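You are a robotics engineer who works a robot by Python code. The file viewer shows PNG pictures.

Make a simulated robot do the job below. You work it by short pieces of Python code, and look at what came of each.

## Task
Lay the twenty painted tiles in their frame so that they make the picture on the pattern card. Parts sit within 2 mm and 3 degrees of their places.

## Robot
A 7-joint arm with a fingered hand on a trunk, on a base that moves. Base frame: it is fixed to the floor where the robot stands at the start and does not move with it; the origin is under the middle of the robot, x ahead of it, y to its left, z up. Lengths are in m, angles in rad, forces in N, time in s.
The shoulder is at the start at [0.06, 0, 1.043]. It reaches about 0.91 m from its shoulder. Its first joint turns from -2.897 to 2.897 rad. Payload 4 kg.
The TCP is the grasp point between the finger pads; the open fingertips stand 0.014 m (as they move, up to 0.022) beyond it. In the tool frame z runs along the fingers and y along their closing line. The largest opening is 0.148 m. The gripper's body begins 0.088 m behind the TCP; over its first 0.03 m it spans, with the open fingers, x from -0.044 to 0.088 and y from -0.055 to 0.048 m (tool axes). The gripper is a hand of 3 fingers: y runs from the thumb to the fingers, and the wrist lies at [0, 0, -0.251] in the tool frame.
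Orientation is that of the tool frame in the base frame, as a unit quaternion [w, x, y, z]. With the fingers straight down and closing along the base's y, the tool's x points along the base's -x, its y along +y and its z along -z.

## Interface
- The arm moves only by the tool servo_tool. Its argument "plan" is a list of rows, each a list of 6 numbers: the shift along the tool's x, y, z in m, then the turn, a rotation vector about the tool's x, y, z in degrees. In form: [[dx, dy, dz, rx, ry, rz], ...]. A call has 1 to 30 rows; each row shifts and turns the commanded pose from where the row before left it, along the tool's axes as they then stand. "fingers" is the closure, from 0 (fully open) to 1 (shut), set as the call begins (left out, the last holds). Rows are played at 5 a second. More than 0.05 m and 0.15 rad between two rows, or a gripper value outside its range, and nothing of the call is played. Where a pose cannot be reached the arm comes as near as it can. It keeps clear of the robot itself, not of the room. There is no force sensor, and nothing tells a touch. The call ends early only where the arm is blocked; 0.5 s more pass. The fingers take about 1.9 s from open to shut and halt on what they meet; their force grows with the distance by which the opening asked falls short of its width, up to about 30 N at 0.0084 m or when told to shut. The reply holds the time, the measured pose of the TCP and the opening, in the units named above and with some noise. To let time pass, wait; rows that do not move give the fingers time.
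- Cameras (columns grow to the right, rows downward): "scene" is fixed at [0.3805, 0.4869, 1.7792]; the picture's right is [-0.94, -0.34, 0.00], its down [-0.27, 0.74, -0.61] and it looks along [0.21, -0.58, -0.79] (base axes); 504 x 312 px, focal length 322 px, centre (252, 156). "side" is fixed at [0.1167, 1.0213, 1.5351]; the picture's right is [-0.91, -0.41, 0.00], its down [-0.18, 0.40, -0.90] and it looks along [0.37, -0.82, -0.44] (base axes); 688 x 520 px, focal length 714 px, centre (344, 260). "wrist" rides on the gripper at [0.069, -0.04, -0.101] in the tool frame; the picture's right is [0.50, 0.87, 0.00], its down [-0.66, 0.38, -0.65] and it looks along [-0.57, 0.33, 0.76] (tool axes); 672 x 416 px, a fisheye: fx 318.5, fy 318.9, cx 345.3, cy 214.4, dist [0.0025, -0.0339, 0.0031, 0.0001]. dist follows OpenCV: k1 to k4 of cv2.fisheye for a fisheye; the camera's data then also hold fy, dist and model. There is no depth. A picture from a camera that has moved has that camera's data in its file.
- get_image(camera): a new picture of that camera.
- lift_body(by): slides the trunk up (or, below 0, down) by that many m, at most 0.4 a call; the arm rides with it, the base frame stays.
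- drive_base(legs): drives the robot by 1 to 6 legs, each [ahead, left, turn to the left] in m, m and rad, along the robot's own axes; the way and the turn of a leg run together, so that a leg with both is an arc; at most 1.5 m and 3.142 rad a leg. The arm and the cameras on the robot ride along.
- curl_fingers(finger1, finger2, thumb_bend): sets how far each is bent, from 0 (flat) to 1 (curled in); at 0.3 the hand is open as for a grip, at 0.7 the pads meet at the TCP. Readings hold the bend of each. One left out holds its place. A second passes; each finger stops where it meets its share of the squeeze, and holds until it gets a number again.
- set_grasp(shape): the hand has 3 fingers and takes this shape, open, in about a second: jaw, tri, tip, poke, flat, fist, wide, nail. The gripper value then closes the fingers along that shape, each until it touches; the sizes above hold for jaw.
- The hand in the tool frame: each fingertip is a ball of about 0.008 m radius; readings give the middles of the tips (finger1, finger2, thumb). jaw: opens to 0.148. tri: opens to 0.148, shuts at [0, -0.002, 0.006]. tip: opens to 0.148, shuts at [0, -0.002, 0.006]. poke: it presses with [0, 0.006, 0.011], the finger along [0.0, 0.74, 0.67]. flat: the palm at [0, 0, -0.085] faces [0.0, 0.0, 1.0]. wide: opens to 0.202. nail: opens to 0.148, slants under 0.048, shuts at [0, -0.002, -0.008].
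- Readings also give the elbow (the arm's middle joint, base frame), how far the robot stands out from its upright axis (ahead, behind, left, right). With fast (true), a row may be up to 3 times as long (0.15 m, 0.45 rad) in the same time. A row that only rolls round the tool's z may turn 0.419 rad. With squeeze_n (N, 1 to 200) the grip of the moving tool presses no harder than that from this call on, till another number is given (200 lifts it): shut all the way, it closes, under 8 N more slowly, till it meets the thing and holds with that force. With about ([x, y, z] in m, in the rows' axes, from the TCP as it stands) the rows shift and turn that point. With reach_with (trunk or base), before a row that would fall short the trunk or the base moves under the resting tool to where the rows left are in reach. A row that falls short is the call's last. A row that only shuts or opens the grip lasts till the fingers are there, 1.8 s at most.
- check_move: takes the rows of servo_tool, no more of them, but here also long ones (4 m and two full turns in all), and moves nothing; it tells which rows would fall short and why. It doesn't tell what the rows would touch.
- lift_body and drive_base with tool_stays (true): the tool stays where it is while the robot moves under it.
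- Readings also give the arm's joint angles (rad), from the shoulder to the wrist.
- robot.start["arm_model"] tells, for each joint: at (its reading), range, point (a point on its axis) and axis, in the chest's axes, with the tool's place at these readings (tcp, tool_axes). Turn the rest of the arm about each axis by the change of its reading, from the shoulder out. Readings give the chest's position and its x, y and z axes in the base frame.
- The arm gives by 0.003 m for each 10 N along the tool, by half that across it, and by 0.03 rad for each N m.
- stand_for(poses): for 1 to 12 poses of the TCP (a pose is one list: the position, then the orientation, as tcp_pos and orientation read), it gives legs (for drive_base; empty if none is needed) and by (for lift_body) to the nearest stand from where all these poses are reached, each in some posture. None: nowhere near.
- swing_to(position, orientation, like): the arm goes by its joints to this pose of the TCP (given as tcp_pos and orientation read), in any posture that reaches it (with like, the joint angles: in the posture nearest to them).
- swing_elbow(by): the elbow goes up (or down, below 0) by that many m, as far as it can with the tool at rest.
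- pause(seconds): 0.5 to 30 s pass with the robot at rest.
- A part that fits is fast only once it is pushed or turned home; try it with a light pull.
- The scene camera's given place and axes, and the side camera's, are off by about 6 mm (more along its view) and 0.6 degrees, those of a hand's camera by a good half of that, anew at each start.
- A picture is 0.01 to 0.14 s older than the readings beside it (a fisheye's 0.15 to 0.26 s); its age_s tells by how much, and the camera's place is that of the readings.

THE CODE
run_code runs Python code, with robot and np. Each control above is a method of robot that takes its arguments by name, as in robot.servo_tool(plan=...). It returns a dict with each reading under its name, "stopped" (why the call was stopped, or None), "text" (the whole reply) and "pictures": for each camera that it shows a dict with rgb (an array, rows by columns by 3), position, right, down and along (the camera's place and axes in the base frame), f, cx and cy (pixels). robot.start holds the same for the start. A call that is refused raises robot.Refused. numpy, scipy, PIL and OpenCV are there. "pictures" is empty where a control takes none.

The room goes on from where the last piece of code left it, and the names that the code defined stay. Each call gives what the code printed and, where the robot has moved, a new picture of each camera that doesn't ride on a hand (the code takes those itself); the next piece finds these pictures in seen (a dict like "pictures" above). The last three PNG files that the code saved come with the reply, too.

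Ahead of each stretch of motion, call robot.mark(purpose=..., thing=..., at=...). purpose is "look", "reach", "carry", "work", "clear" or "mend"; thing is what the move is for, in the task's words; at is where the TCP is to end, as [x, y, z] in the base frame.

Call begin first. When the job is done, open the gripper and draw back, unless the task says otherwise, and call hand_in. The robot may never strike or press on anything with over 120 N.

Request:
begin()

```text
The code runs in /workdir/runs/start0.
time_s: 0.0
tcp_pos: [0.1723, -0.2739, 1.0758]
orientation: [0.0, 0.0, 1.0, 0.001]
width: 0.148
shape: jaw
bend: [0.3, 0.3, 0.3]
fingertips: [[0.0709, 0.0405, 0.0068], [-0.0713, 0.0414, 0.0061], [-0.0008, -0.0818, 0.0061]]
joint angles: [-0.234, -0.504, -1.028, 2.03, -0.433, 1.405, -2.229]
elbow: [-0.0735, -0.0644, 1.3471]
trunk travel left (down, up): [-0.478, 0.112]
robot x, y, heading: [0.0024, -0.003, -0.005]
stands out: [0.261, 0.285, 0.324, 0.366]
chest position: [-0.0003, -0.0001, 1.0422]
chest axes: [[1.0, 0.0, 0.0001], [0.0, 1.0, 0.0], [-0.0001, 0.0, 1.0]]
at 0 s; pictures: scene, side
```

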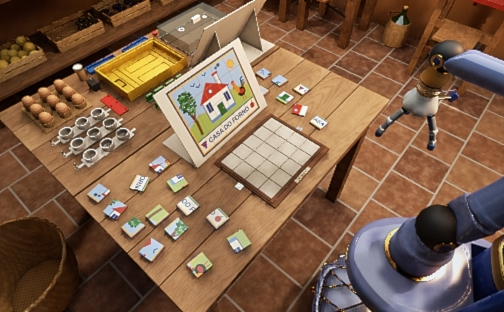

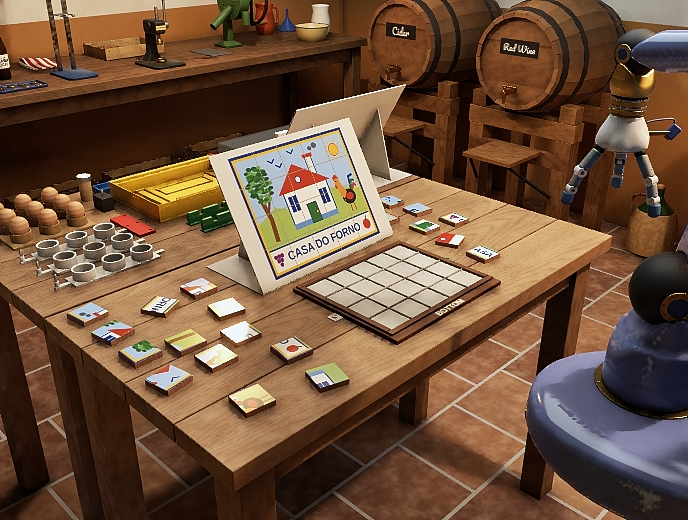

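```python
import json, cv2
from PIL import Image
for k,v in robot.start.items():
    if k!='pictures': print(k, v)
for c,p in robot.start['pictures'].items():
    print(c,{k:v for k,v in p.items() if k!='rgb'})
def save(img,name,s=1):
    im=Image.fromarray(np.ascontiguousarray(img).astype(np.uint8))
    if s!=1: im=im.resize((int(im.width*s),int(im.height*s)),Image.LANCZOS)
    im.save(name)
save(robot.start['pictures']['side']['rgb'][100:440,40:520],'side.png',3)
save(robot.start['pictures']['scene']['rgb'][20:300,60:360],'scene.png',4)
r=robot.get_image(camera='wrist')
print({k:v for k,v in r['pictures']['wrist'].items() if k!='rgb'})
save(r['pictures']['wrist']['rgb'],'wrist.png',1.5)
import os; print(os.getcwd(), os.listdir('.'))
```

```text
stopped None
text time_s: 0.0
tcp_pos: [0.1723, -0.2739, 1.0758]
orientation: [0.0, 0.0, 1.0, 0.001]
width: 0.148
shape: jaw
bend: [0.3, 0.3, 0.3]
fingertips: [[0.0709, 0.0405, 0.0068], [-0.0713, 0.0414, 0.0061], [-0.0008, -0.0818, 0.0061]]
joint angles: [-0.234, -0.504, -1.028, 2.03, -0.433, 1.405, -2.229]
elbow: [-0.0735, -0.0644, 1.3471]
trunk travel left (down, up): [-0.478, 0.112]
robot x, y, heading: [0.0024, -0.003, -0.005]
stands out: [0.261, 0.285, 0.324, 0.366]
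chest position: [-0.0003, -0.0001, 1.0422]
chest axes: [[1.0, 0.0, 0.0001], [0.0, 1.0, 0.0], [-0.0001, 0.0, 1.0]]
time_s 0.0
tcp_pos [0.1723, -0.2739, 1.0758]
orientation [0.0, 0.0, 1.0, 0.001]
width 0.148
shape jaw
bend [0.3, 0.3, 0.3]
fingertips [[0.0709, 0.0405, 0.0068], [-0.0713, 0.0414, 0.0061], [-0.0008, -0.0818, 0.0061]]
joint angles [-0.234, -0.504, -1.028, 2.03, -0.433, 1.405, -2.229]
elbow [-0.0735, -0.0644, 1.3471]
trunk travel left (down, up) [-0.478, 0.112]
robot x, y, heading [0.0024, -0.003, -0.005]
stands out [0.261, 0.285, 0.324, 0.366]
chest position [-0.0003, -0.0001, 1.0422]
chest axes [[1.0, 0.0, 0.0001], [0.0, 1.0, 0.0], [-0.0001, 0.0, 1.0]]
arm_model {'at': [-0.2344, -0.5037, -1.02852, 2.02964, -0.43249, 1.40534, -2.22861], 'range': [[-2.86234, 2.86234], [-1.46608, 2.05949], [-2.56563, 2.56563], [0.03491, 2.56563], [-2.86234, 2.86234], [-2.00713, 2.00713], [-3.00197, 3.00197]], 'point': [[0.0601, 0.0, -0.1617], [0.0601, 0.0, 0.0002], [0.0127, -0.0113, 0.0886], [-0.0746, -0.0643, 0.3041], [0.0011, -0.1422, 0.3198], [0.1728, -0.2748, 0.2835], [0.1728, -0.2748, 0.2135]], 'axis': [[-0.0001, 0.0, -1.0], [-0.2323, 0.9726, 0.0], [-0.4693, -0.1121, 0.8759], [0.6098, 0.6762, 0.4133], [0.7805, -0.6031, -0.1647], [0.6114, 0.7913, -0.0001], [-0.0001, 0.0, -1.0]], 'slides': [False, False, False, False, False, False, False], 'tcp': [0.1728, -0.2748, 0.0328], 'tool_axes': [[-1.0, 0.0, 0.0001], [0.0, 1.0, 0.0], [-0.0001, 0.0, -1.0]]}
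scene {'position': array([0.3805, 0.4869, 1.7792]), 'right': array([-0.9397, -0.3419,  0.    ]), 'down': array([-0.2698,  0.7415, -0.6143]), 'along': array([ 0.2101, -0.5773, -0.789 ]), 'f': 321.9, 'cx': 252.0, 'cy': 156.0, 'age_s': 0.09}
wrist {'position': array([ 0.1057, -0.3153,  1.1765]), 'right': array([-0.5005,  0.8657, -0.0015]), 'down': array([0.6554, 0.38  , 0.6527]), 'along': array([ 0.5656,  0.3256, -0.7577]), 'f': 318.5, 'cx': 345.3, 'cy': 214.4, 'fy': 318.9, 'dist': array([ 0.0025, -0.0339,  0.0031,  0.0001]), 'model': 'fisheye', 'age_s': 0.194}
side {'position': array([0.1167, 1.0213, 1.5351]), 'right': array([-0.9133, -0.4074,  0.    ]), 'down': array([-0.1786,  0.4005, -0.8987]), 'along': array([ 0.3661, -0.8208, -0.4385]), 'f': 714.3, 'cx': 344.0, 'cy': 260.0, 'age_s': 0.092}
{'position': array([ 0.1057, -0.3153,  1.1765]), 'right': array([-0.5005,  0.8657, -0.0015]), 'down': array([0.6554, 0.38  , 0.6527]), 'along': array([ 0.5656,  0.3256, -0.7577]), 'f': 318.5, 'cx': 345.3, 'cy': 214.4, 'fy': 318.9, 'dist': array([ 0.0025, -0.0339,  0.0031,  0.0001]), 'model': 'fisheye', 'age_s': 0.194}
/workdir/runs/start0 ['now.json', 'wrist.png', '.link', '.new', '.mark', 'scene.png', '.shown', 'printed.txt', 'pics', 'side.png']
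at 0 s; pictures: side.png, scene.png, wrist.png
```

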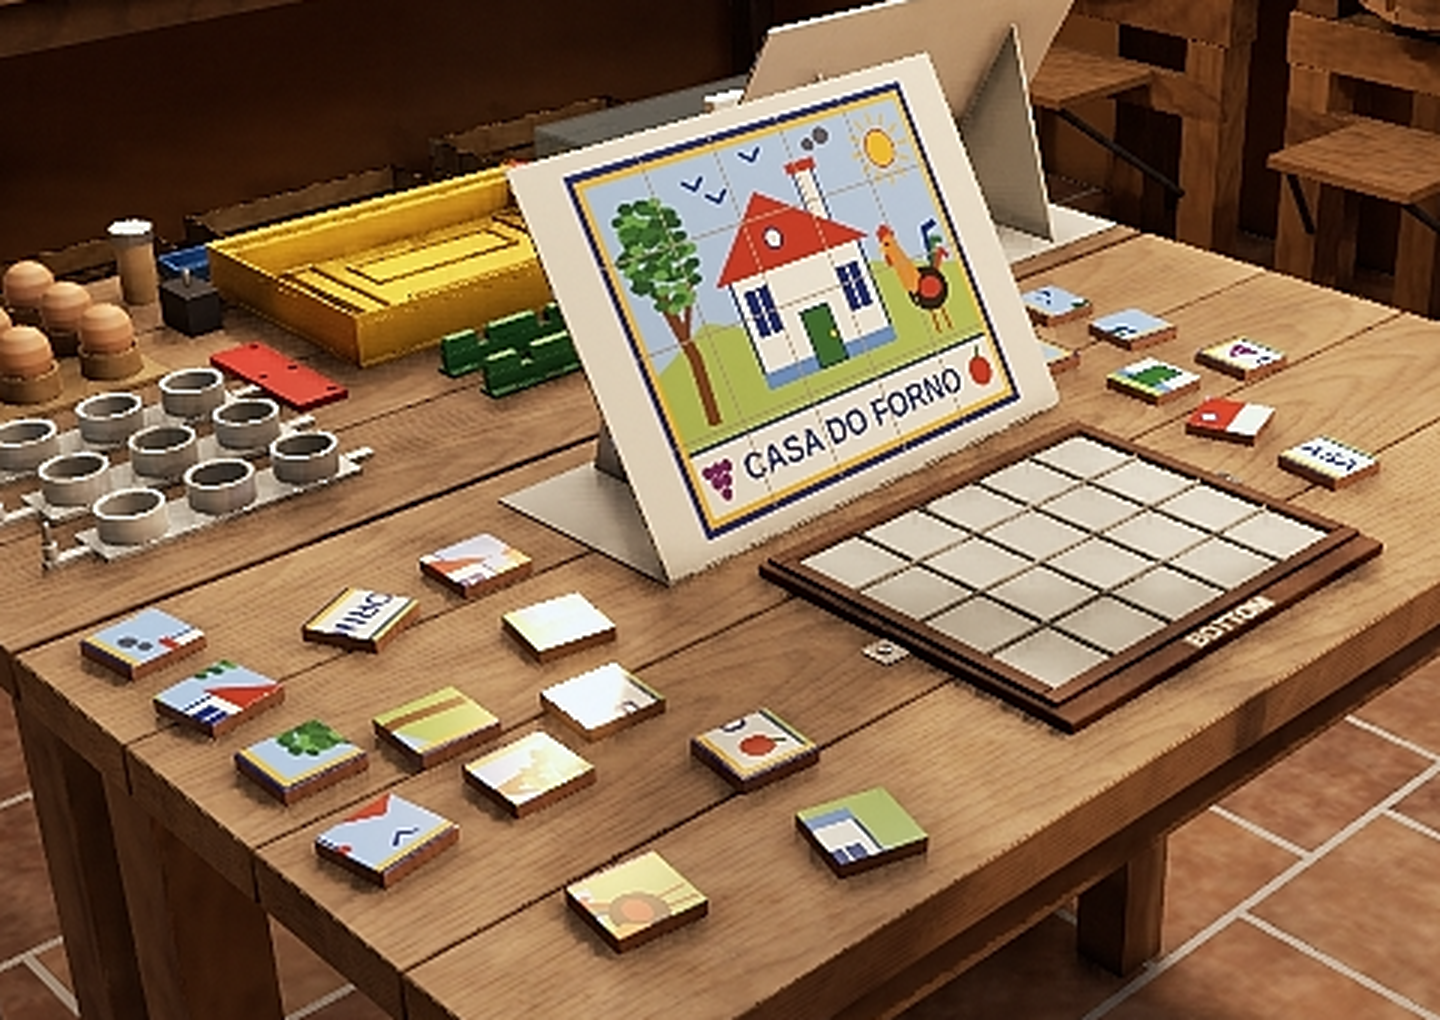

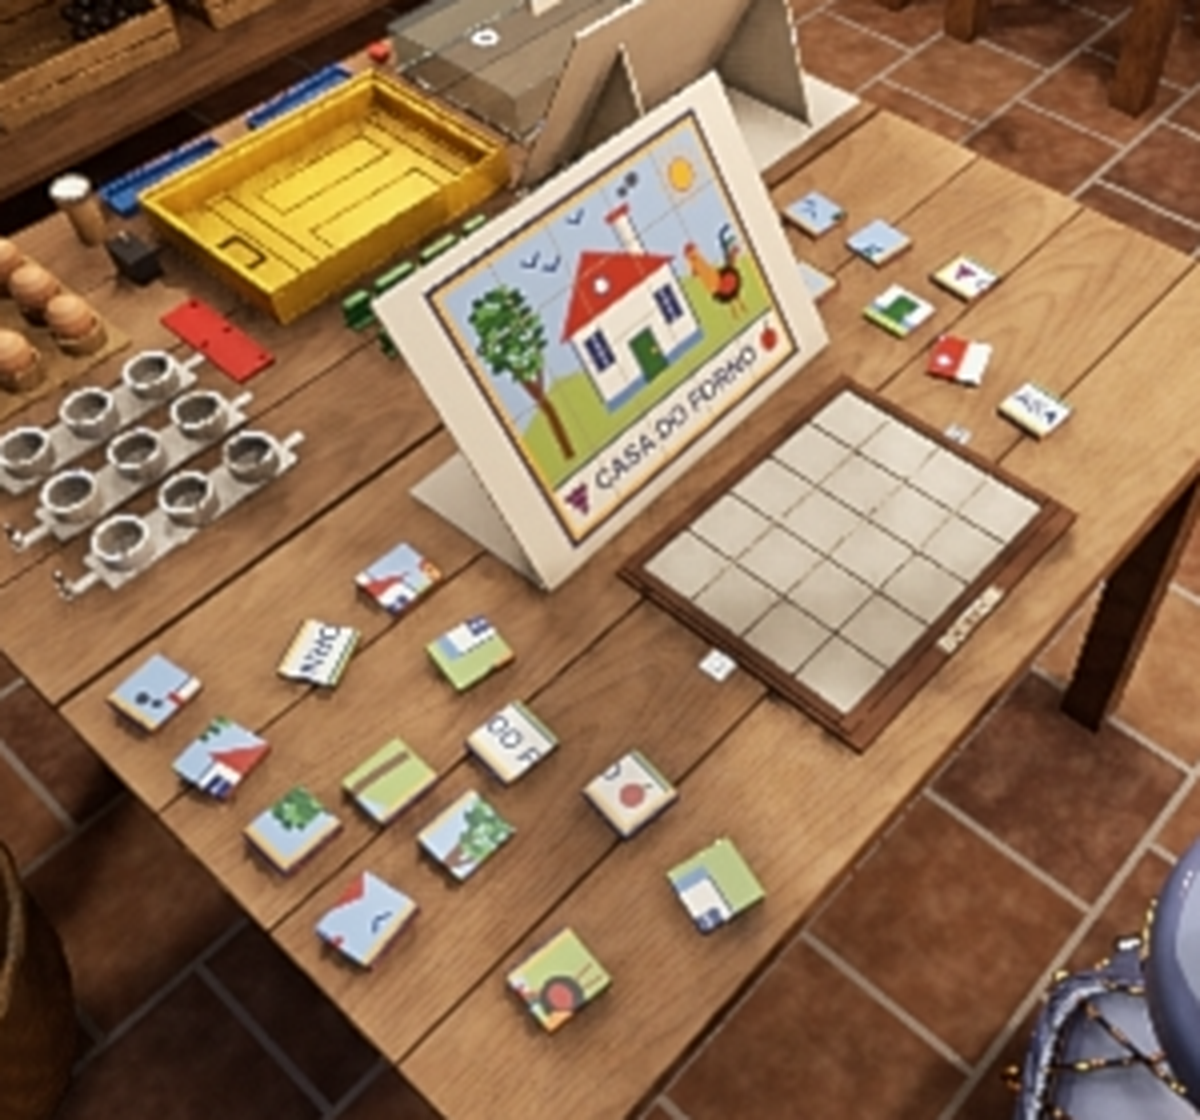

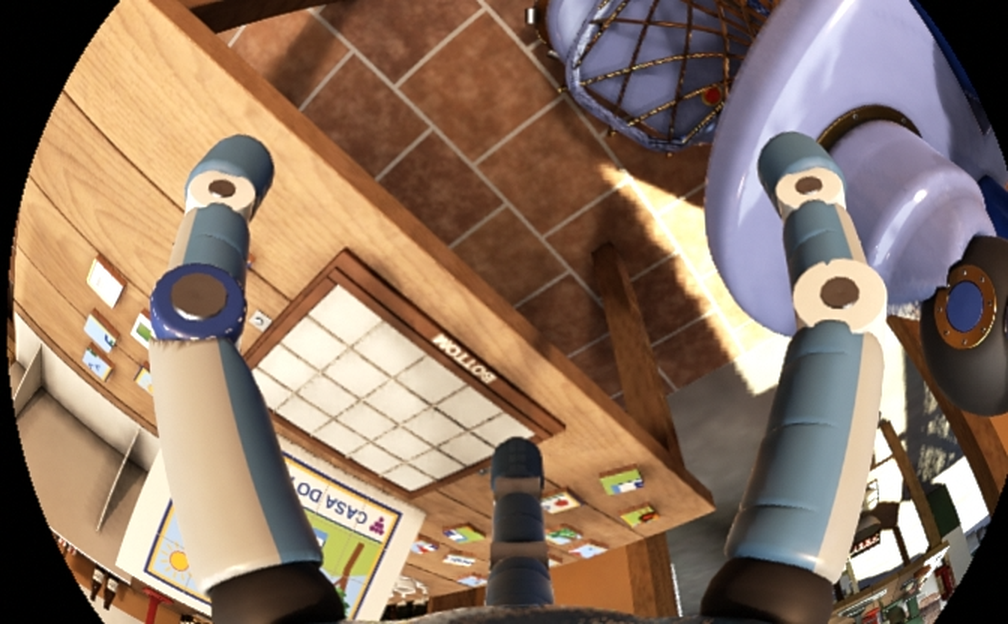

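```python
from scipy.spatial.transform import Rotation as Rot
from scipy.optimize import least_squares
def camR(p): return np.array([p['right'],p['down'],p['along']],float)
def proj(p,X):
    X=np.asarray(X,float); sh=X.shape[:-1]
    Y=(X.reshape(-1,3)-np.array(p['position']))@camR(p).T
    if p.get('model')=='fisheye':
        r=np.hypot(Y[:,0],Y[:,1]); th=np.arctan2(r,Y[:,2]); k=p['dist']
        td=th*(1+k[0]*th**2+k[1]*th**4+k[2]*th**6+k[3]*th**8)
        s=td/np.maximum(r,1e-12)
        uv=np.stack([p['f']*Y[:,0]*s+p['cx'],p['fy']*Y[:,1]*s+p['cy']],1)
    else:
        uv=np.stack([p['f']*Y[:,0]/Y[:,2]+p['cx'],p['f']*Y[:,1]/Y[:,2]+p['cy']],1)
    return uv.reshape(sh+(2,))
def ray(p,uv):
    uv=np.asarray(uv,float); sh=uv.shape[:-1]; uv=uv.reshape(-1,2)
    x=(uv[:,0]-p['cx'])/p['f']; y=(uv[:,1]-p['cy'])/p.get('fy',p['f'])
    if p.get('model')=='fisheye':
        td=np.hypot(x,y); th=td.copy(); k=p['dist']
        for i in range(15):
            g=th*(1+k[0]*th**2+k[1]*th**4+k[2]*th**6+k[3]*th**8)-td
            dg=1+3*k[0]*th**2+5*k[1]*th**4+7*k[2]*th**6+9*k[3]*th**8
            th=th-g/dg
        s=np.sin(th)/np.maximum(td,1e-12)
        d=np.stack([x*s,y*s,np.cos(th)],1)
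    else:
        d=np.stack([x,y,np.ones_like(x)],1); d/=np.linalg.norm(d,axis=1)[:,None]
    return (d@camR(p)).reshape(sh+(3,))
def onz(p,uv,z):
    d=ray(p,uv); o=np.array(p['position'])
    return o+d*((z-o[2])/d[...,2])[...,None]
def tri(ps,uvs):
    A=np.zeros((3,3));b=np.zeros(3)
    for p,uv in zip(ps,uvs):
        d=ray(p,uv); M=np.eye(3)-np.outer(d,d); A+=M; b+=M@np.array(p['position'])
    X=np.linalg.solve(A,b)
    return X,[np.round(proj(p,X)-np.array(uv),1) for p,uv in zip(ps,uvs)]
np.set_printoptions(precision=4,suppress=True,linewidth=160)
S0=robot.start['pictures']['scene'];D0=robot.start['pictures']['side'];W0=r['pictures']['wrist']
sd=lambda x,y:(40+x/3,100+y/3); sc=lambda x,y:(60+x/4,20+y/4); wr=lambda x,y:(x/1.5,y/1.5)
pts={'frameBL':(sd(1073,722),sc(860,745),wr(566,427)),'frameBR':(sd(1383,541),sc(1075,515),wr(346,248)),
'inBL':(sd(1058,690),sc(840,713),None),'inBR':(sd(1328,535),sc(1040,512),wr(337,284)),'inTL':(sd(799,561),sc(651,566),None),'inTR':(sd(1078,436),sc(845,390),None),
'cardTL':(sd(507,167),sc(374,300),None),'cardTR':(sd(925,53),sc(714,70),None),'cardBL':(sd(672,582),sc(549,591),None),'cardBR':(sd(1058,402),sc(829,342),None),
'tabfar':(sd(1143,233),sc(879,108),None),'apple':(sd(757,742),sc(630,793),None),'asa':(sd(1330,455),sc(1034,407),None)}
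for k,(a,b,c) in pts.items():
    print(k,*tri([D0,S0],[a,b]))
    if c: print('   3:',*tri([D0,S0,W0],[a,b,c]))
```

```text
frameBL [ 0.4859 -0.0398  0.8231] [array([-2.1,  0.1]), array([ 1.2, -0.1])]
   3: [ 0.4833 -0.0329  0.8295] [array([-2. , -0.8]), array([1.4, 0.9]), array([-1.3,  0.3])]
frameBR [ 0.3658 -0.3456  0.8272] [array([-2.6,  0.4]), array([ 1.5, -0.2])]
   3: [ 0.3656 -0.3417  0.8303] [array([-2.8, -0.1]), array([1.4, 0. ]), array([-0.1, -0.5])]
inBL [ 0.5076 -0.062   0.828 ] [array([-3.8,  0.1]), array([ 2.1, -0.2])]
inBR [ 0.4001 -0.333   0.8313] [array([-1.4,  0.2]), array([ 0.8, -0.1])]
   3: [ 0.4019 -0.3349  0.8321] [array([-1.9, -0.7]), array([ 0.5, -0.7]), array([ 2.5, -2.3])]
inTL [ 0.7242 -0.1457  0.8319] [array([-0.5, -0.1]), array([ 0.3, -0. ])]
inTR [ 0.6251 -0.4299  0.8256] [array([-1.6,  0.1]), array([ 0.9, -0.1])]
cardTL [ 0.9403 -0.1432  1.0892] [array([-1.6, -0.3]), array([1., 0.])]
cardTR [ 0.8089 -0.5483  1.0835] [array([-1.3,  0.1]), array([ 0.8, -0.2])]
cardBL [ 0.7999 -0.0936  0.8247] [array([-2.1, -0.2]), array([ 1.2, -0.1])]
cardBR [ 0.6658 -0.4972  0.8204] [array([-1.1,  0.1]), array([ 0.6, -0.1])]
tabfar [ 0.7447 -0.9484  0.8093] [array([-1.5,  0.3]), array([ 0.9, -0.2])]
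apple [0.6466 0.0708 0.832 ] [array([-2.2, -0.2]), array([ 1.2, -0.1])]
asa [ 0.435  -0.4724  0.8268] [array([-2. ,  0.3]), array([ 1.2, -0.2])]
at 0 s; pictures: none, as the robot has not moved
```

```python
def warp(p,O,U,V,nu,nv,interp=cv2.INTER_CUBIC):
    u,v=np.meshgrid(np.arange(nu)+.5,np.arange(nv)+.5)
    X=np.array(O)+u[...,None]*np.array(U)+v[...,None]*np.array(V)
    uv=(proj(p,X)-0.5).astype(np.float32)
    return cv2.remap(np.ascontiguousarray(p['rgb']),uv[...,0],uv[...,1],interp)
def top(p,x0,x1,y0,y1,z,res,grid=0.1):
    # x up, y left
    im=warp(p,[x1,y1,z],[0,-res,0],[-res,0,0],int((y1-y0)/res),int((x1-x0)/res)).copy()
    if grid:
        for x in np.arange(np.ceil(x0/grid)*grid,x1,grid):
            v=int((x1-x)/res); cv2.line(im,(0,v),(12,v),(0,255,255),1); cv2.putText(im,'%.2f'%x,(14,v+4),0,0.4,(0,255,255),1)
            for y in np.arange(np.ceil(y0/grid)*grid,y1,grid):
                u=int((y1-y)/res); cv2.drawMarker(im,(u,v),(0,255,255),cv2.MARKER_CROSS,6,1)
        for y in np.arange(np.ceil(y0/grid)*grid,y1,grid):
            u=int((y1-y)/res); cv2.putText(im,'%.2f'%y,(u-14,12),0,0.4,(0,255,255),1)
    return im
save(top(S0,0.2,1.15,-0.95,0.5,0.83,0.001),'a.png')
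save(top(D0,0.2,1.15,-0.95,0.5,0.83,0.001),'b.png')
# card by homography
fr=[robot.get_image(camera='side')['pictures']['side']['rgb'].astype(float) for i in range(6)]
Dm=dict(D0); Dm['rgb']=np.mean(fr,0).astype(np.uint8)
src=np.float32([sd(566,178),sd(900,82),sd(1020,398),sd(708,540)])-0.5
dst=np.float32([[50,50],[1050,50],[1050,850],[50,850]])
H=cv2.getPerspectiveTransform(src,dst)
card=cv2.warpPerspective(Dm['rgb'],H,(1100,900),flags=cv2.INTER_CUBIC)
save(card,'c.png')
```

```text
at 0 s; pictures: a.png, b.png, c.png
```

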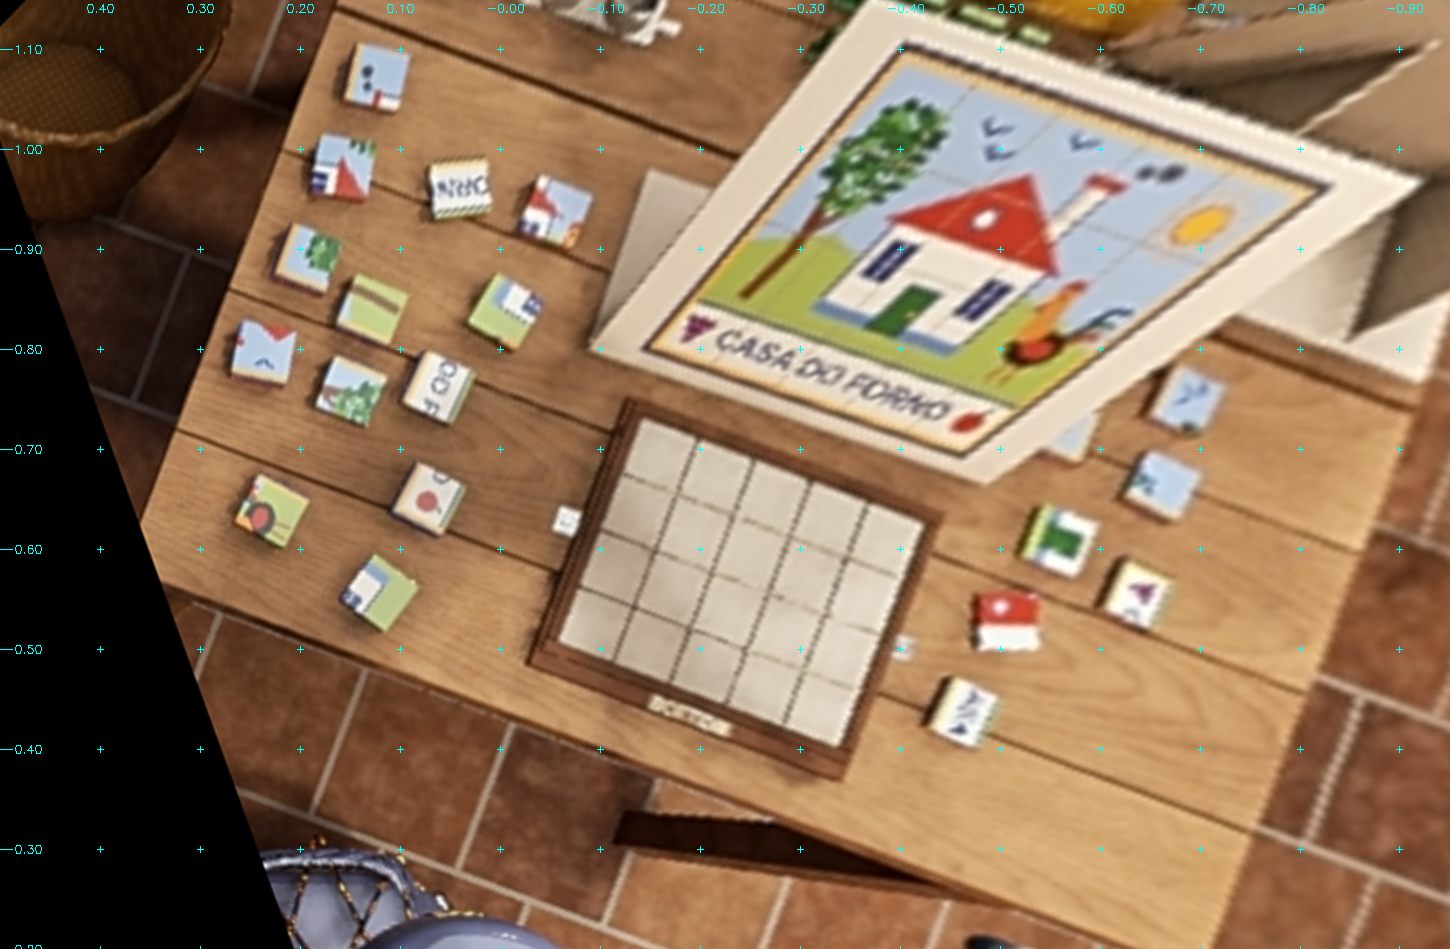

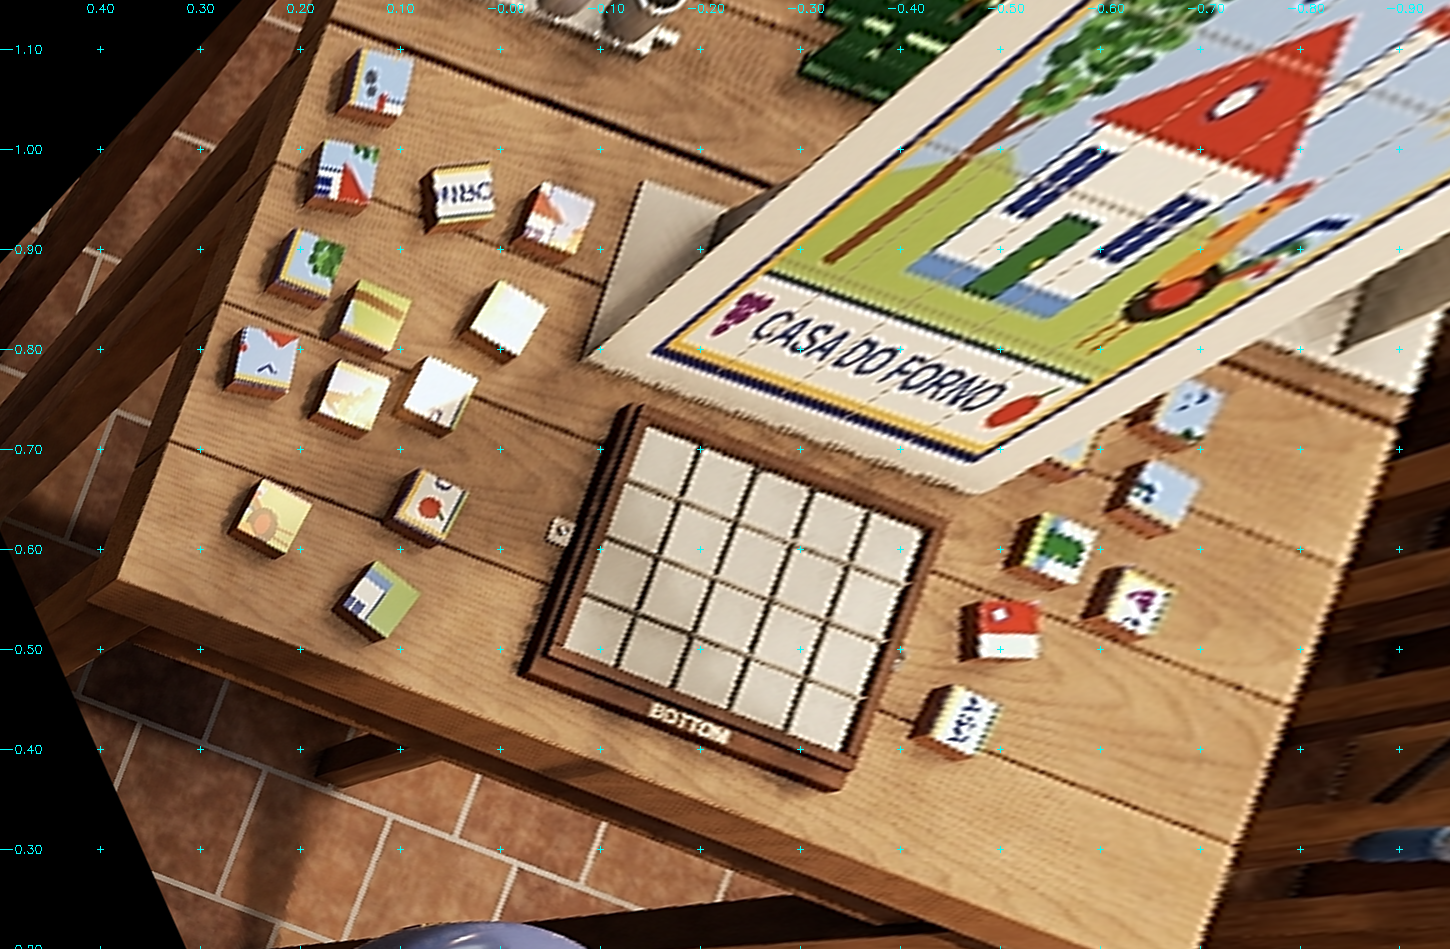

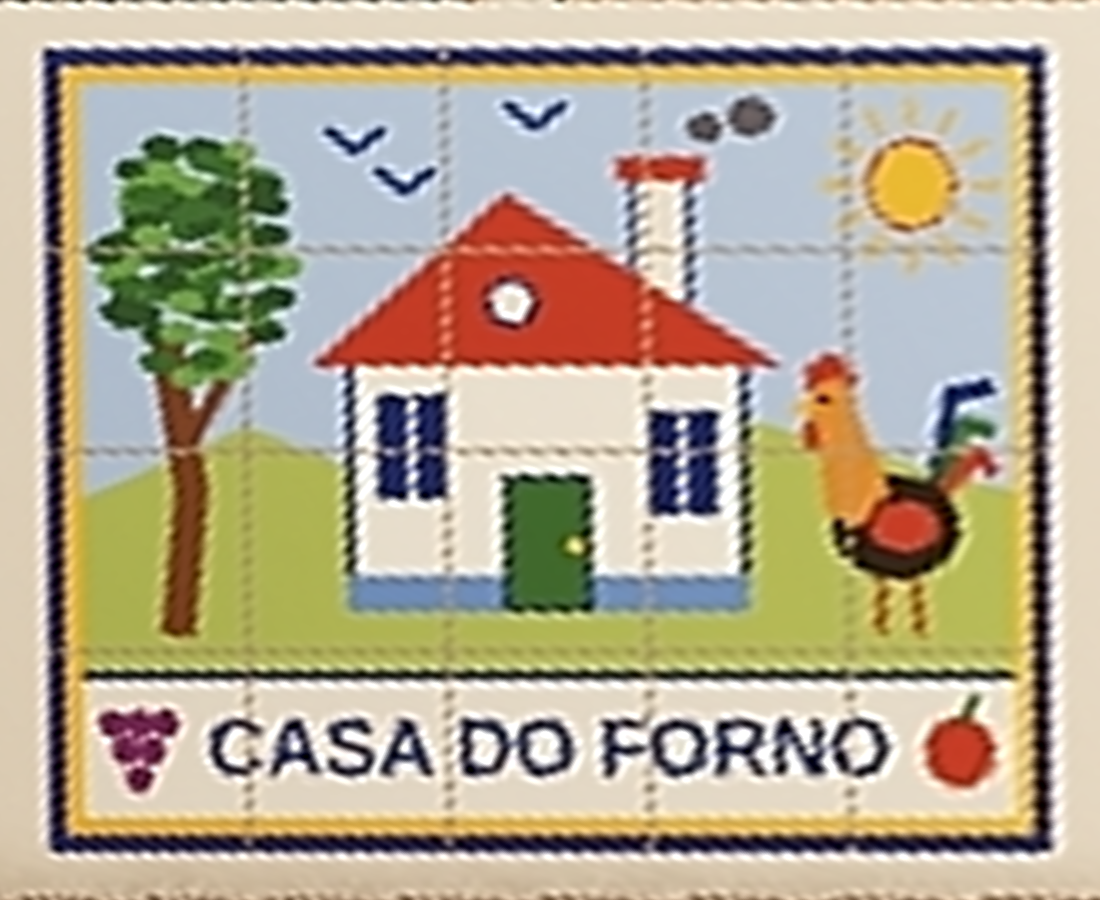

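```python
AM=robot.start['arm_model']
Q0=np.array(AM['at']);QR=np.array(AM['range']);PT=np.array(AM['point']);AX=np.array(AM['axis']);AX/=np.linalg.norm(AX,axis=1)[:,None]
T0=np.eye(4);T0[:3,:3]=np.array(AM['tool_axes']).T;T0[:3,3]=AM['tcp']
def rotm(a,t):
    K=np.array([[0,-a[2],a[1]],[a[2],0,-a[0]],[-a[1],a[0],0]]);return np.eye(3)+np.sin(t)*K+(1-np.cos(t))*K@K
def fk(q,all=False):
    T=np.eye(4);P=[];A=[]
    for i in range(7):
        P.append(T[:3,:3]@PT[i]+T[:3,3]);A.append(T[:3,:3]@AX[i])
        M=np.eye(4);M[:3,:3]=rotm(AX[i],q[i]-Q0[i]);M[:3,3]=PT[i]-M[:3,:3]@PT[i];T=T@M
    return (T@T0,np.array(P),np.array(A)) if all else T@T0
for j4 in [0.035,0.1,0.2,0.3,0.4,0.5,0.7,1.0,1.5,2,2.56]:
    q=Q0.copy();q[3]=j4;T,P,A=fk(q,True);print(j4,np.linalg.norm(P[5]-P[1]))
print(fk(np.zeros(7),True))
def Rdown(yaw):
    return Rot.from_euler('z',yaw).as_matrix()@np.diag([-1.,1,-1])
def quat(R):
    x,y,z,w=Rot.from_matrix(R).as_quat();return [float(w),float(x),float(y),float(z)]
def Rq(q): return Rot.from_quat([q[1],q[2],q[3],q[0]]).as_matrix()
for p in [[1.07,0.12],[0.75,-0.69],[0.71,-0.56],[0.96,0.04],[0.8,0.24],[0.565,-0.243]]:
    try: print(p,robot.stand_for(poses=[[p[0],p[1],0.84]+quat(Rdown(-0.35))])['text'])
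    except Exception as e: print(p,e)
save(D0['rgb'][0:520,480:688],'a.png',2.5); save(S0['rgb'][20:312,300:504],'b.png',4)
```

```text
0.035 0.6612185037619319
0.1 0.6628639877559747
0.2 0.6640286196886679
0.3 0.6635341713113758
0.4 0.6613818799338775
0.5 0.657577131510134
0.7 0.6450524606621884
1.0 0.6142429204969543
1.5 0.5327388849467948
2 0.41814447647382913
2.56 0.2594266251162635
(array([[ 0.    , -1.    ,  0.0003,  0.0603],
       [ 1.    ,  0.    ,  0.0001,  0.0001],
       [-0.0001,  0.0003,  1.    ,  0.9109],
       [ 0.    ,  0.    ,  0.    ,  1.    ]]), array([[ 0.0601,  0.    , -0.1617],
       [ 0.0601,  0.    ,  0.0002],
       [ 0.0601,  0.    ,  0.1011],
       [ 0.0966,  0.    ,  0.3368],
       [ 0.0601, -0.    ,  0.4403],
       [ 0.0602,  0.0001,  0.6602],
       [ 0.0602,  0.0001,  0.7302]]), array([[-0.0001,  0.    , -1.    ],
       [-0.0001,  1.    , -0.    ],
       [ 0.0002,  0.    ,  1.    ],
       [-0.    ,  1.    ,  0.    ],
       [ 0.0002,  0.    ,  1.    ],
       [-0.    ,  1.    , -0.0001],
       [ 0.0003,  0.0001,  1.    ]]))
[1.07, 0.12] legs: [[0.45, 0.0, 0.0]]
by: 0.1
[0.75, -0.69] legs: [[0.375, -0.3, 0.0]]
by: 0.1
[0.71, -0.56] legs: [[0.225, -0.3, 0.0]]
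by: 0.1
[0.96, 0.04] legs: [[0.375, 0.0, 0.0]]
by: 0.1
[0.8, 0.24] legs: [[0.225, 0.15, 0.0]]
by: 0.0
[0.565, -0.243] legs: [[0.075, 0.0, 0.0]]
by: 0.0
at 0 s; pictures: scene, side, a.png, b.png
```

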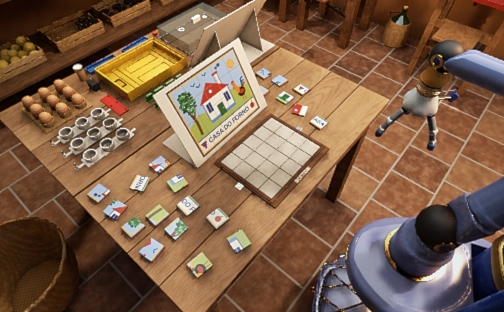

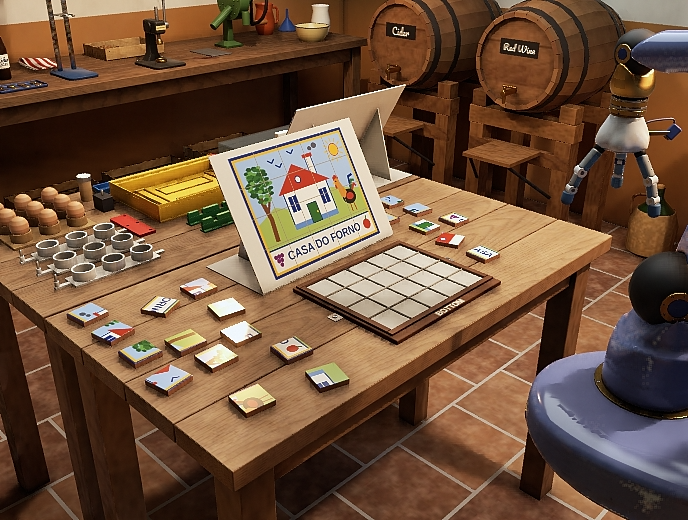

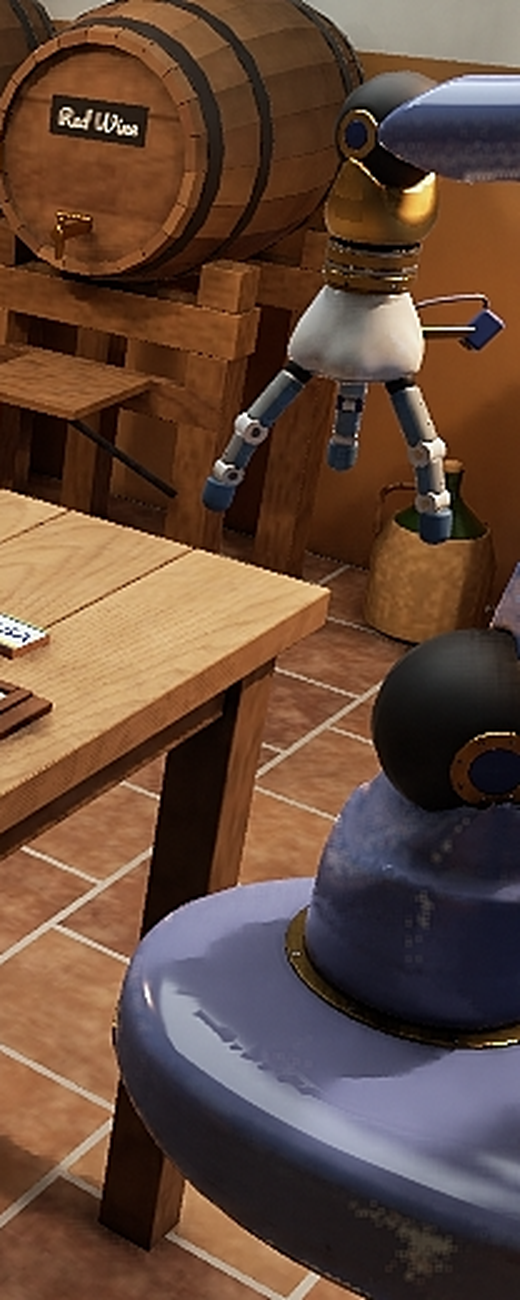

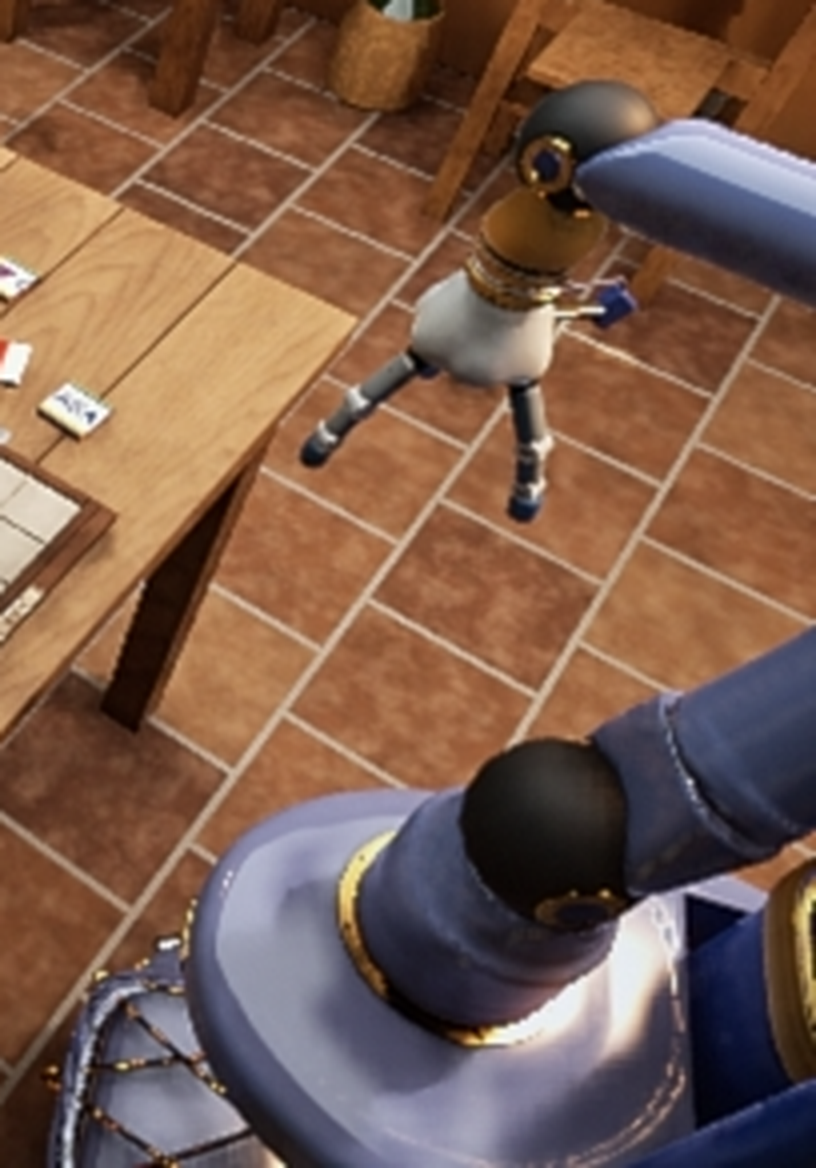

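```python
a=top(S0,-0.35,0.5,-0.4,0.4,0.86,0.0016);b=top(D0,-0.35,0.5,-0.4,0.4,0.86,0.0016);c=top(W0,-0.35,0.5,-0.4,0.4,0.86,0.0016)
save(np.hstack([a,b,c]),'a.png')
print(tri([S0,W0],[(342,255.75),wr(530,15)]))
rows=[]
for z in [0.25,0.35]:
    rows.append(np.hstack([top(p,-0.35,0.5,-0.4,0.4,z,0.0016) for p in (S0,W0)]))
save(np.vstack(rows),'b.png')
save(np.hstack([top(p,-0.3,1.7,-1.2,1.0,0.0,0.003,0.2) for p in (S0,D0)]),'c.png')
```

```text
(array([ 0.1531, -0.2593,  0.1318]), [array([-0.3, -0.3]), array([ 0.5, -0.3])])
at 0 s; pictures: a.png, b.png, c.png
```

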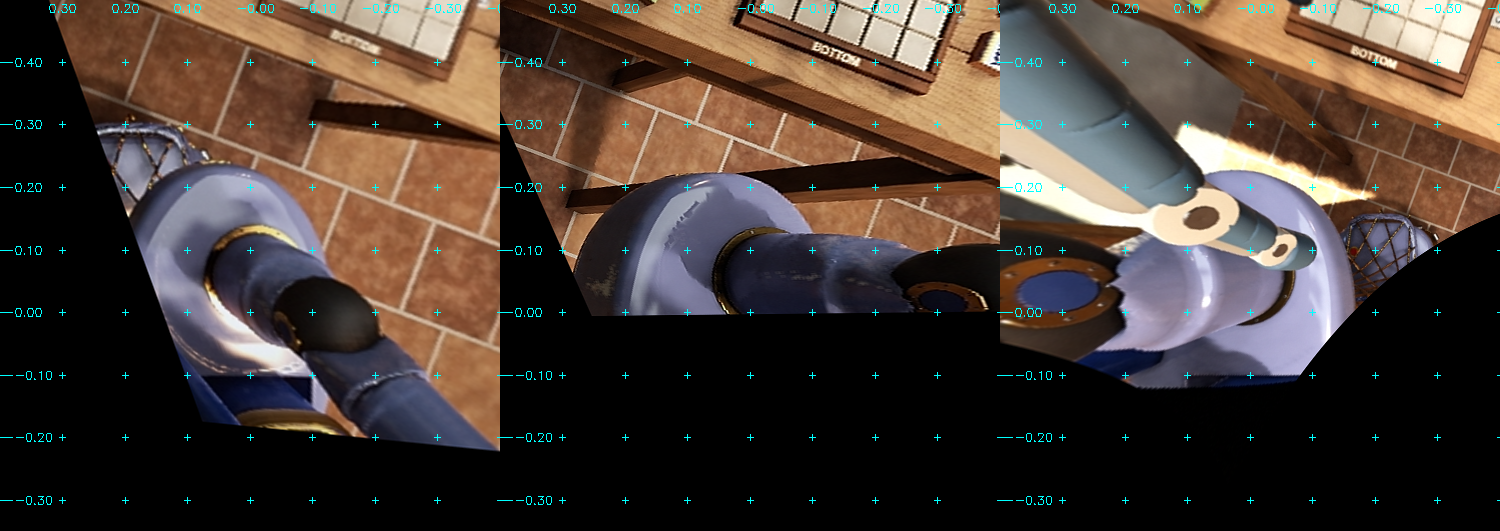

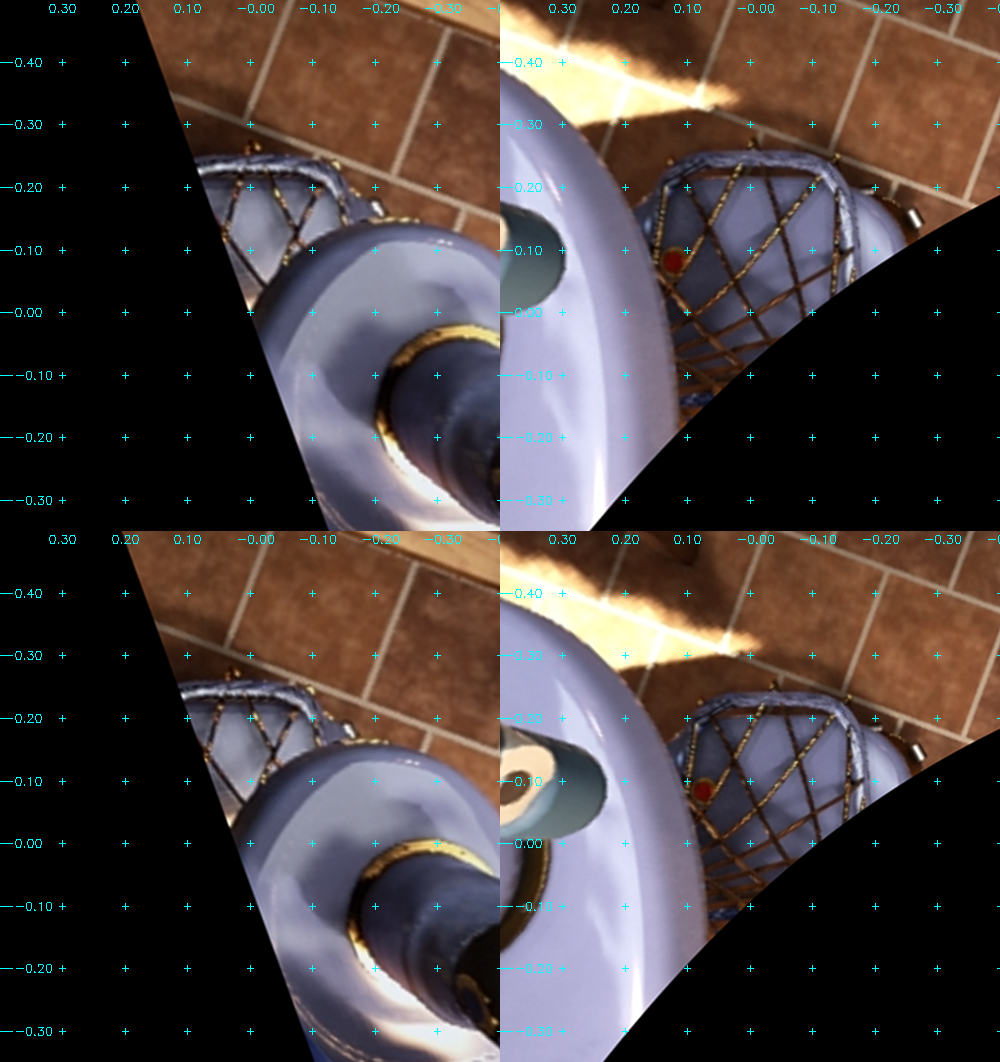

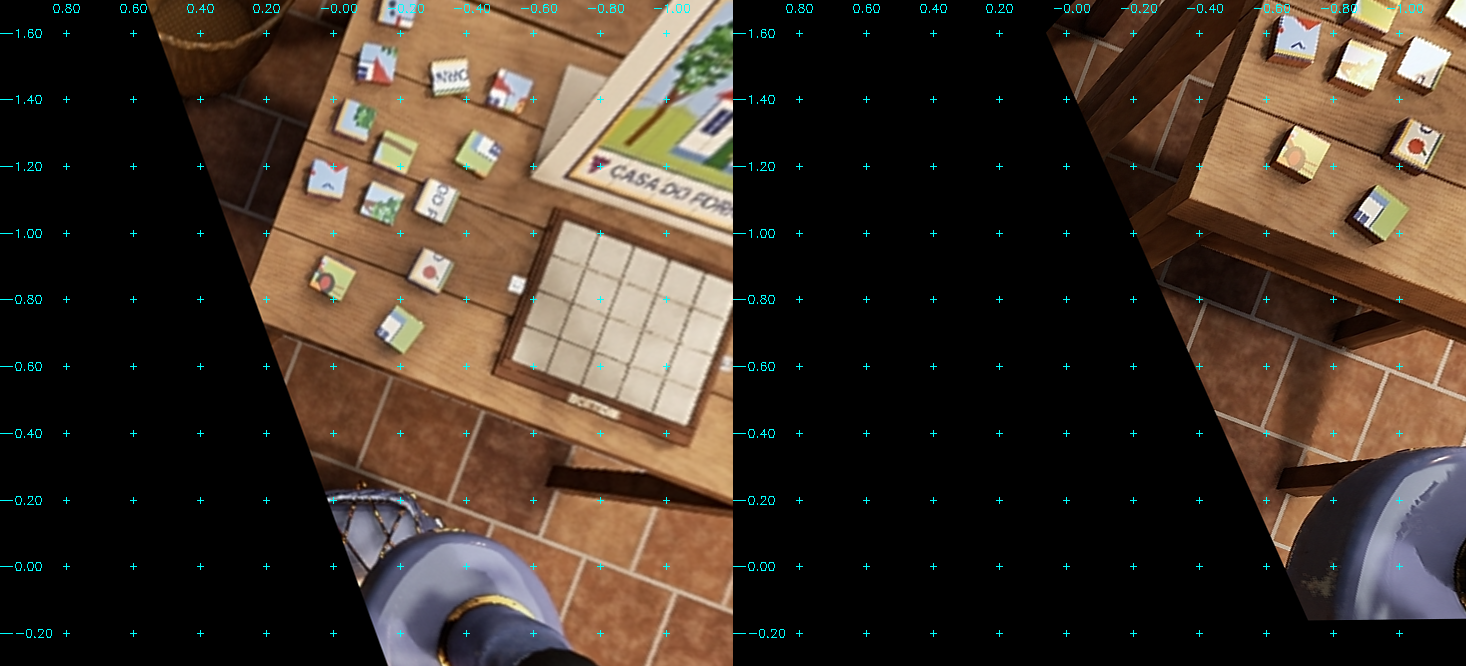

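```python
def avgimg(cam,n=4):
    rs=[robot.get_image(camera=cam) for i in range(n)]
    ps=[x['pictures'][cam] for x in rs]
    p=dict(ps[-1]);p['rgb']=np.mean([q['rgb'].astype(float) for q in ps],0).round().astype(np.uint8)
    for k in ['position','right','down','along']: p[k]=np.mean([q[k] for q in ps],0)
    p['tcp']=np.mean([x['tcp_pos'] for x in rs],0) if 'tcp_pos' in rs[0] else None
    p['R']=Rot.from_matrix([Rq(x['orientation']) for x in rs]).mean().as_matrix() if 'orientation' in rs[0] else None
    p['tips']=np.mean([x['fingertips'] for x in rs],0) if 'fingertips' in rs[0] else None
    p['rs']=[{k:v for k,v in x.items() if k not in('pictures','text')} for x in rs]
    return p
W=avgimg('wrist',6)
for x in W['rs']: print(x['tcp_pos'],x['orientation'],x['robot x, y, heading'],x['fingertips'])
def look_at(p,X,half,n=500,up=None):
    o=np.array(p['position']);d=np.array(X)-o;d/=np.linalg.norm(d)
    up=np.array([0,0,1.]) if up is None else np.array(up)
    rt=np.cross(d,up);rt/=np.linalg.norm(rt);dn=np.cross(d,rt);s=2*half/n
    return warp(p,np.array(X)-half*rt-half*dn,rt*s,dn*s,n,n).copy()
ims=[]
for t in W['tips']:
    X=W['tcp']+W['R']@t
    im=look_at(W,X,0.04);cv2.circle(im,(250,250),int(0.008/0.08*500),(255,0,0),1);ims.append(im)
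save(np.hstack(ims),'a.png')
Dm=avgimg('side',8);Sm=avgimg('scene',8)
ims=[]
for t in W['tips']:
    X=W['tcp']+W['R']@t
    im=look_at(Dm,X,0.04);cv2.circle(im,(250,250),int(0.008/0.08*500),(255,0,0),1);ims.append(im)
save(np.hstack(ims),'b.png')
save(np.hstack([look_at(Dm,[0.55,0.122,0.83],0.06,700),look_at(Dm,[0.52,-0.08,0.83],0.08,700)]),'c.png')
```

```text
Traceback (most recent call last):
  File "code6", line 13, in <module>
    for x in W['rs']: print(x['tcp_pos'],x['orientation'],x['robot x, y, heading'],x['fingertips'])
                            ~^^^^^^^^^^^
KeyError: 'tcp_pos'
at 0 s; pictures: none, as the robot has not moved
```

```python
print(W['rs'][0]); print(robot.get_image(camera='wrist')['text'])
for i in range(4): print(robot.get_image(camera='wrist')['pictures']['wrist']['position'])
W['tcp']=np.array(robot.start['tcp_pos']);W['R']=Rq(robot.start['orientation']);W['tips']=np.array(robot.start['fingertips'])
def look_at(p,X,half,n=500,up=None):
    o=np.array(p['position']);d=np.array(X)-o;d/=np.linalg.norm(d)
    up=np.array([0,0,1.]) if up is None else np.array(up)
    rt=np.cross(d,up);rt/=np.linalg.norm(rt);dn=np.cross(d,rt);s=2*half/n
    return warp(p,np.array(X)-half*rt-half*dn,rt*s,dn*s,n,n).copy()
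ims=[]
for t in W['tips']:
    X=W['tcp']+W['R']@t
    im=look_at(W,X,0.04);cv2.circle(im,(250,250),int(0.008/0.08*500),(255,0,0),1);ims.append(im)
save(np.hstack(ims),'a.png')
Dm=avgimg('side',8);Sm=avgimg('scene',8)
ims=[]
for t in W['tips']:
    X=W['tcp']+W['R']@t
    im=look_at(Dm,X,0.04);cv2.circle(im,(250,250),int(0.008/0.08*500),(255,0,0),1);ims.append(im)
save(np.hstack(ims),'b.png')
save(np.hstack([look_at(Dm,[0.55,0.122,0.83],0.06,700),look_at(Dm,[0.52,-0.08,0.83],0.08,700)]),'c.png')
```

```text
{'stopped': None, 'taken': ''}
taken
[ 0.1057 -0.3153  1.1765]
[ 0.1057 -0.3153  1.1765]
[ 0.1057 -0.3153  1.1765]
[ 0.1057 -0.3153  1.1765]
at 0 s; pictures: a.png, b.png, c.png
```

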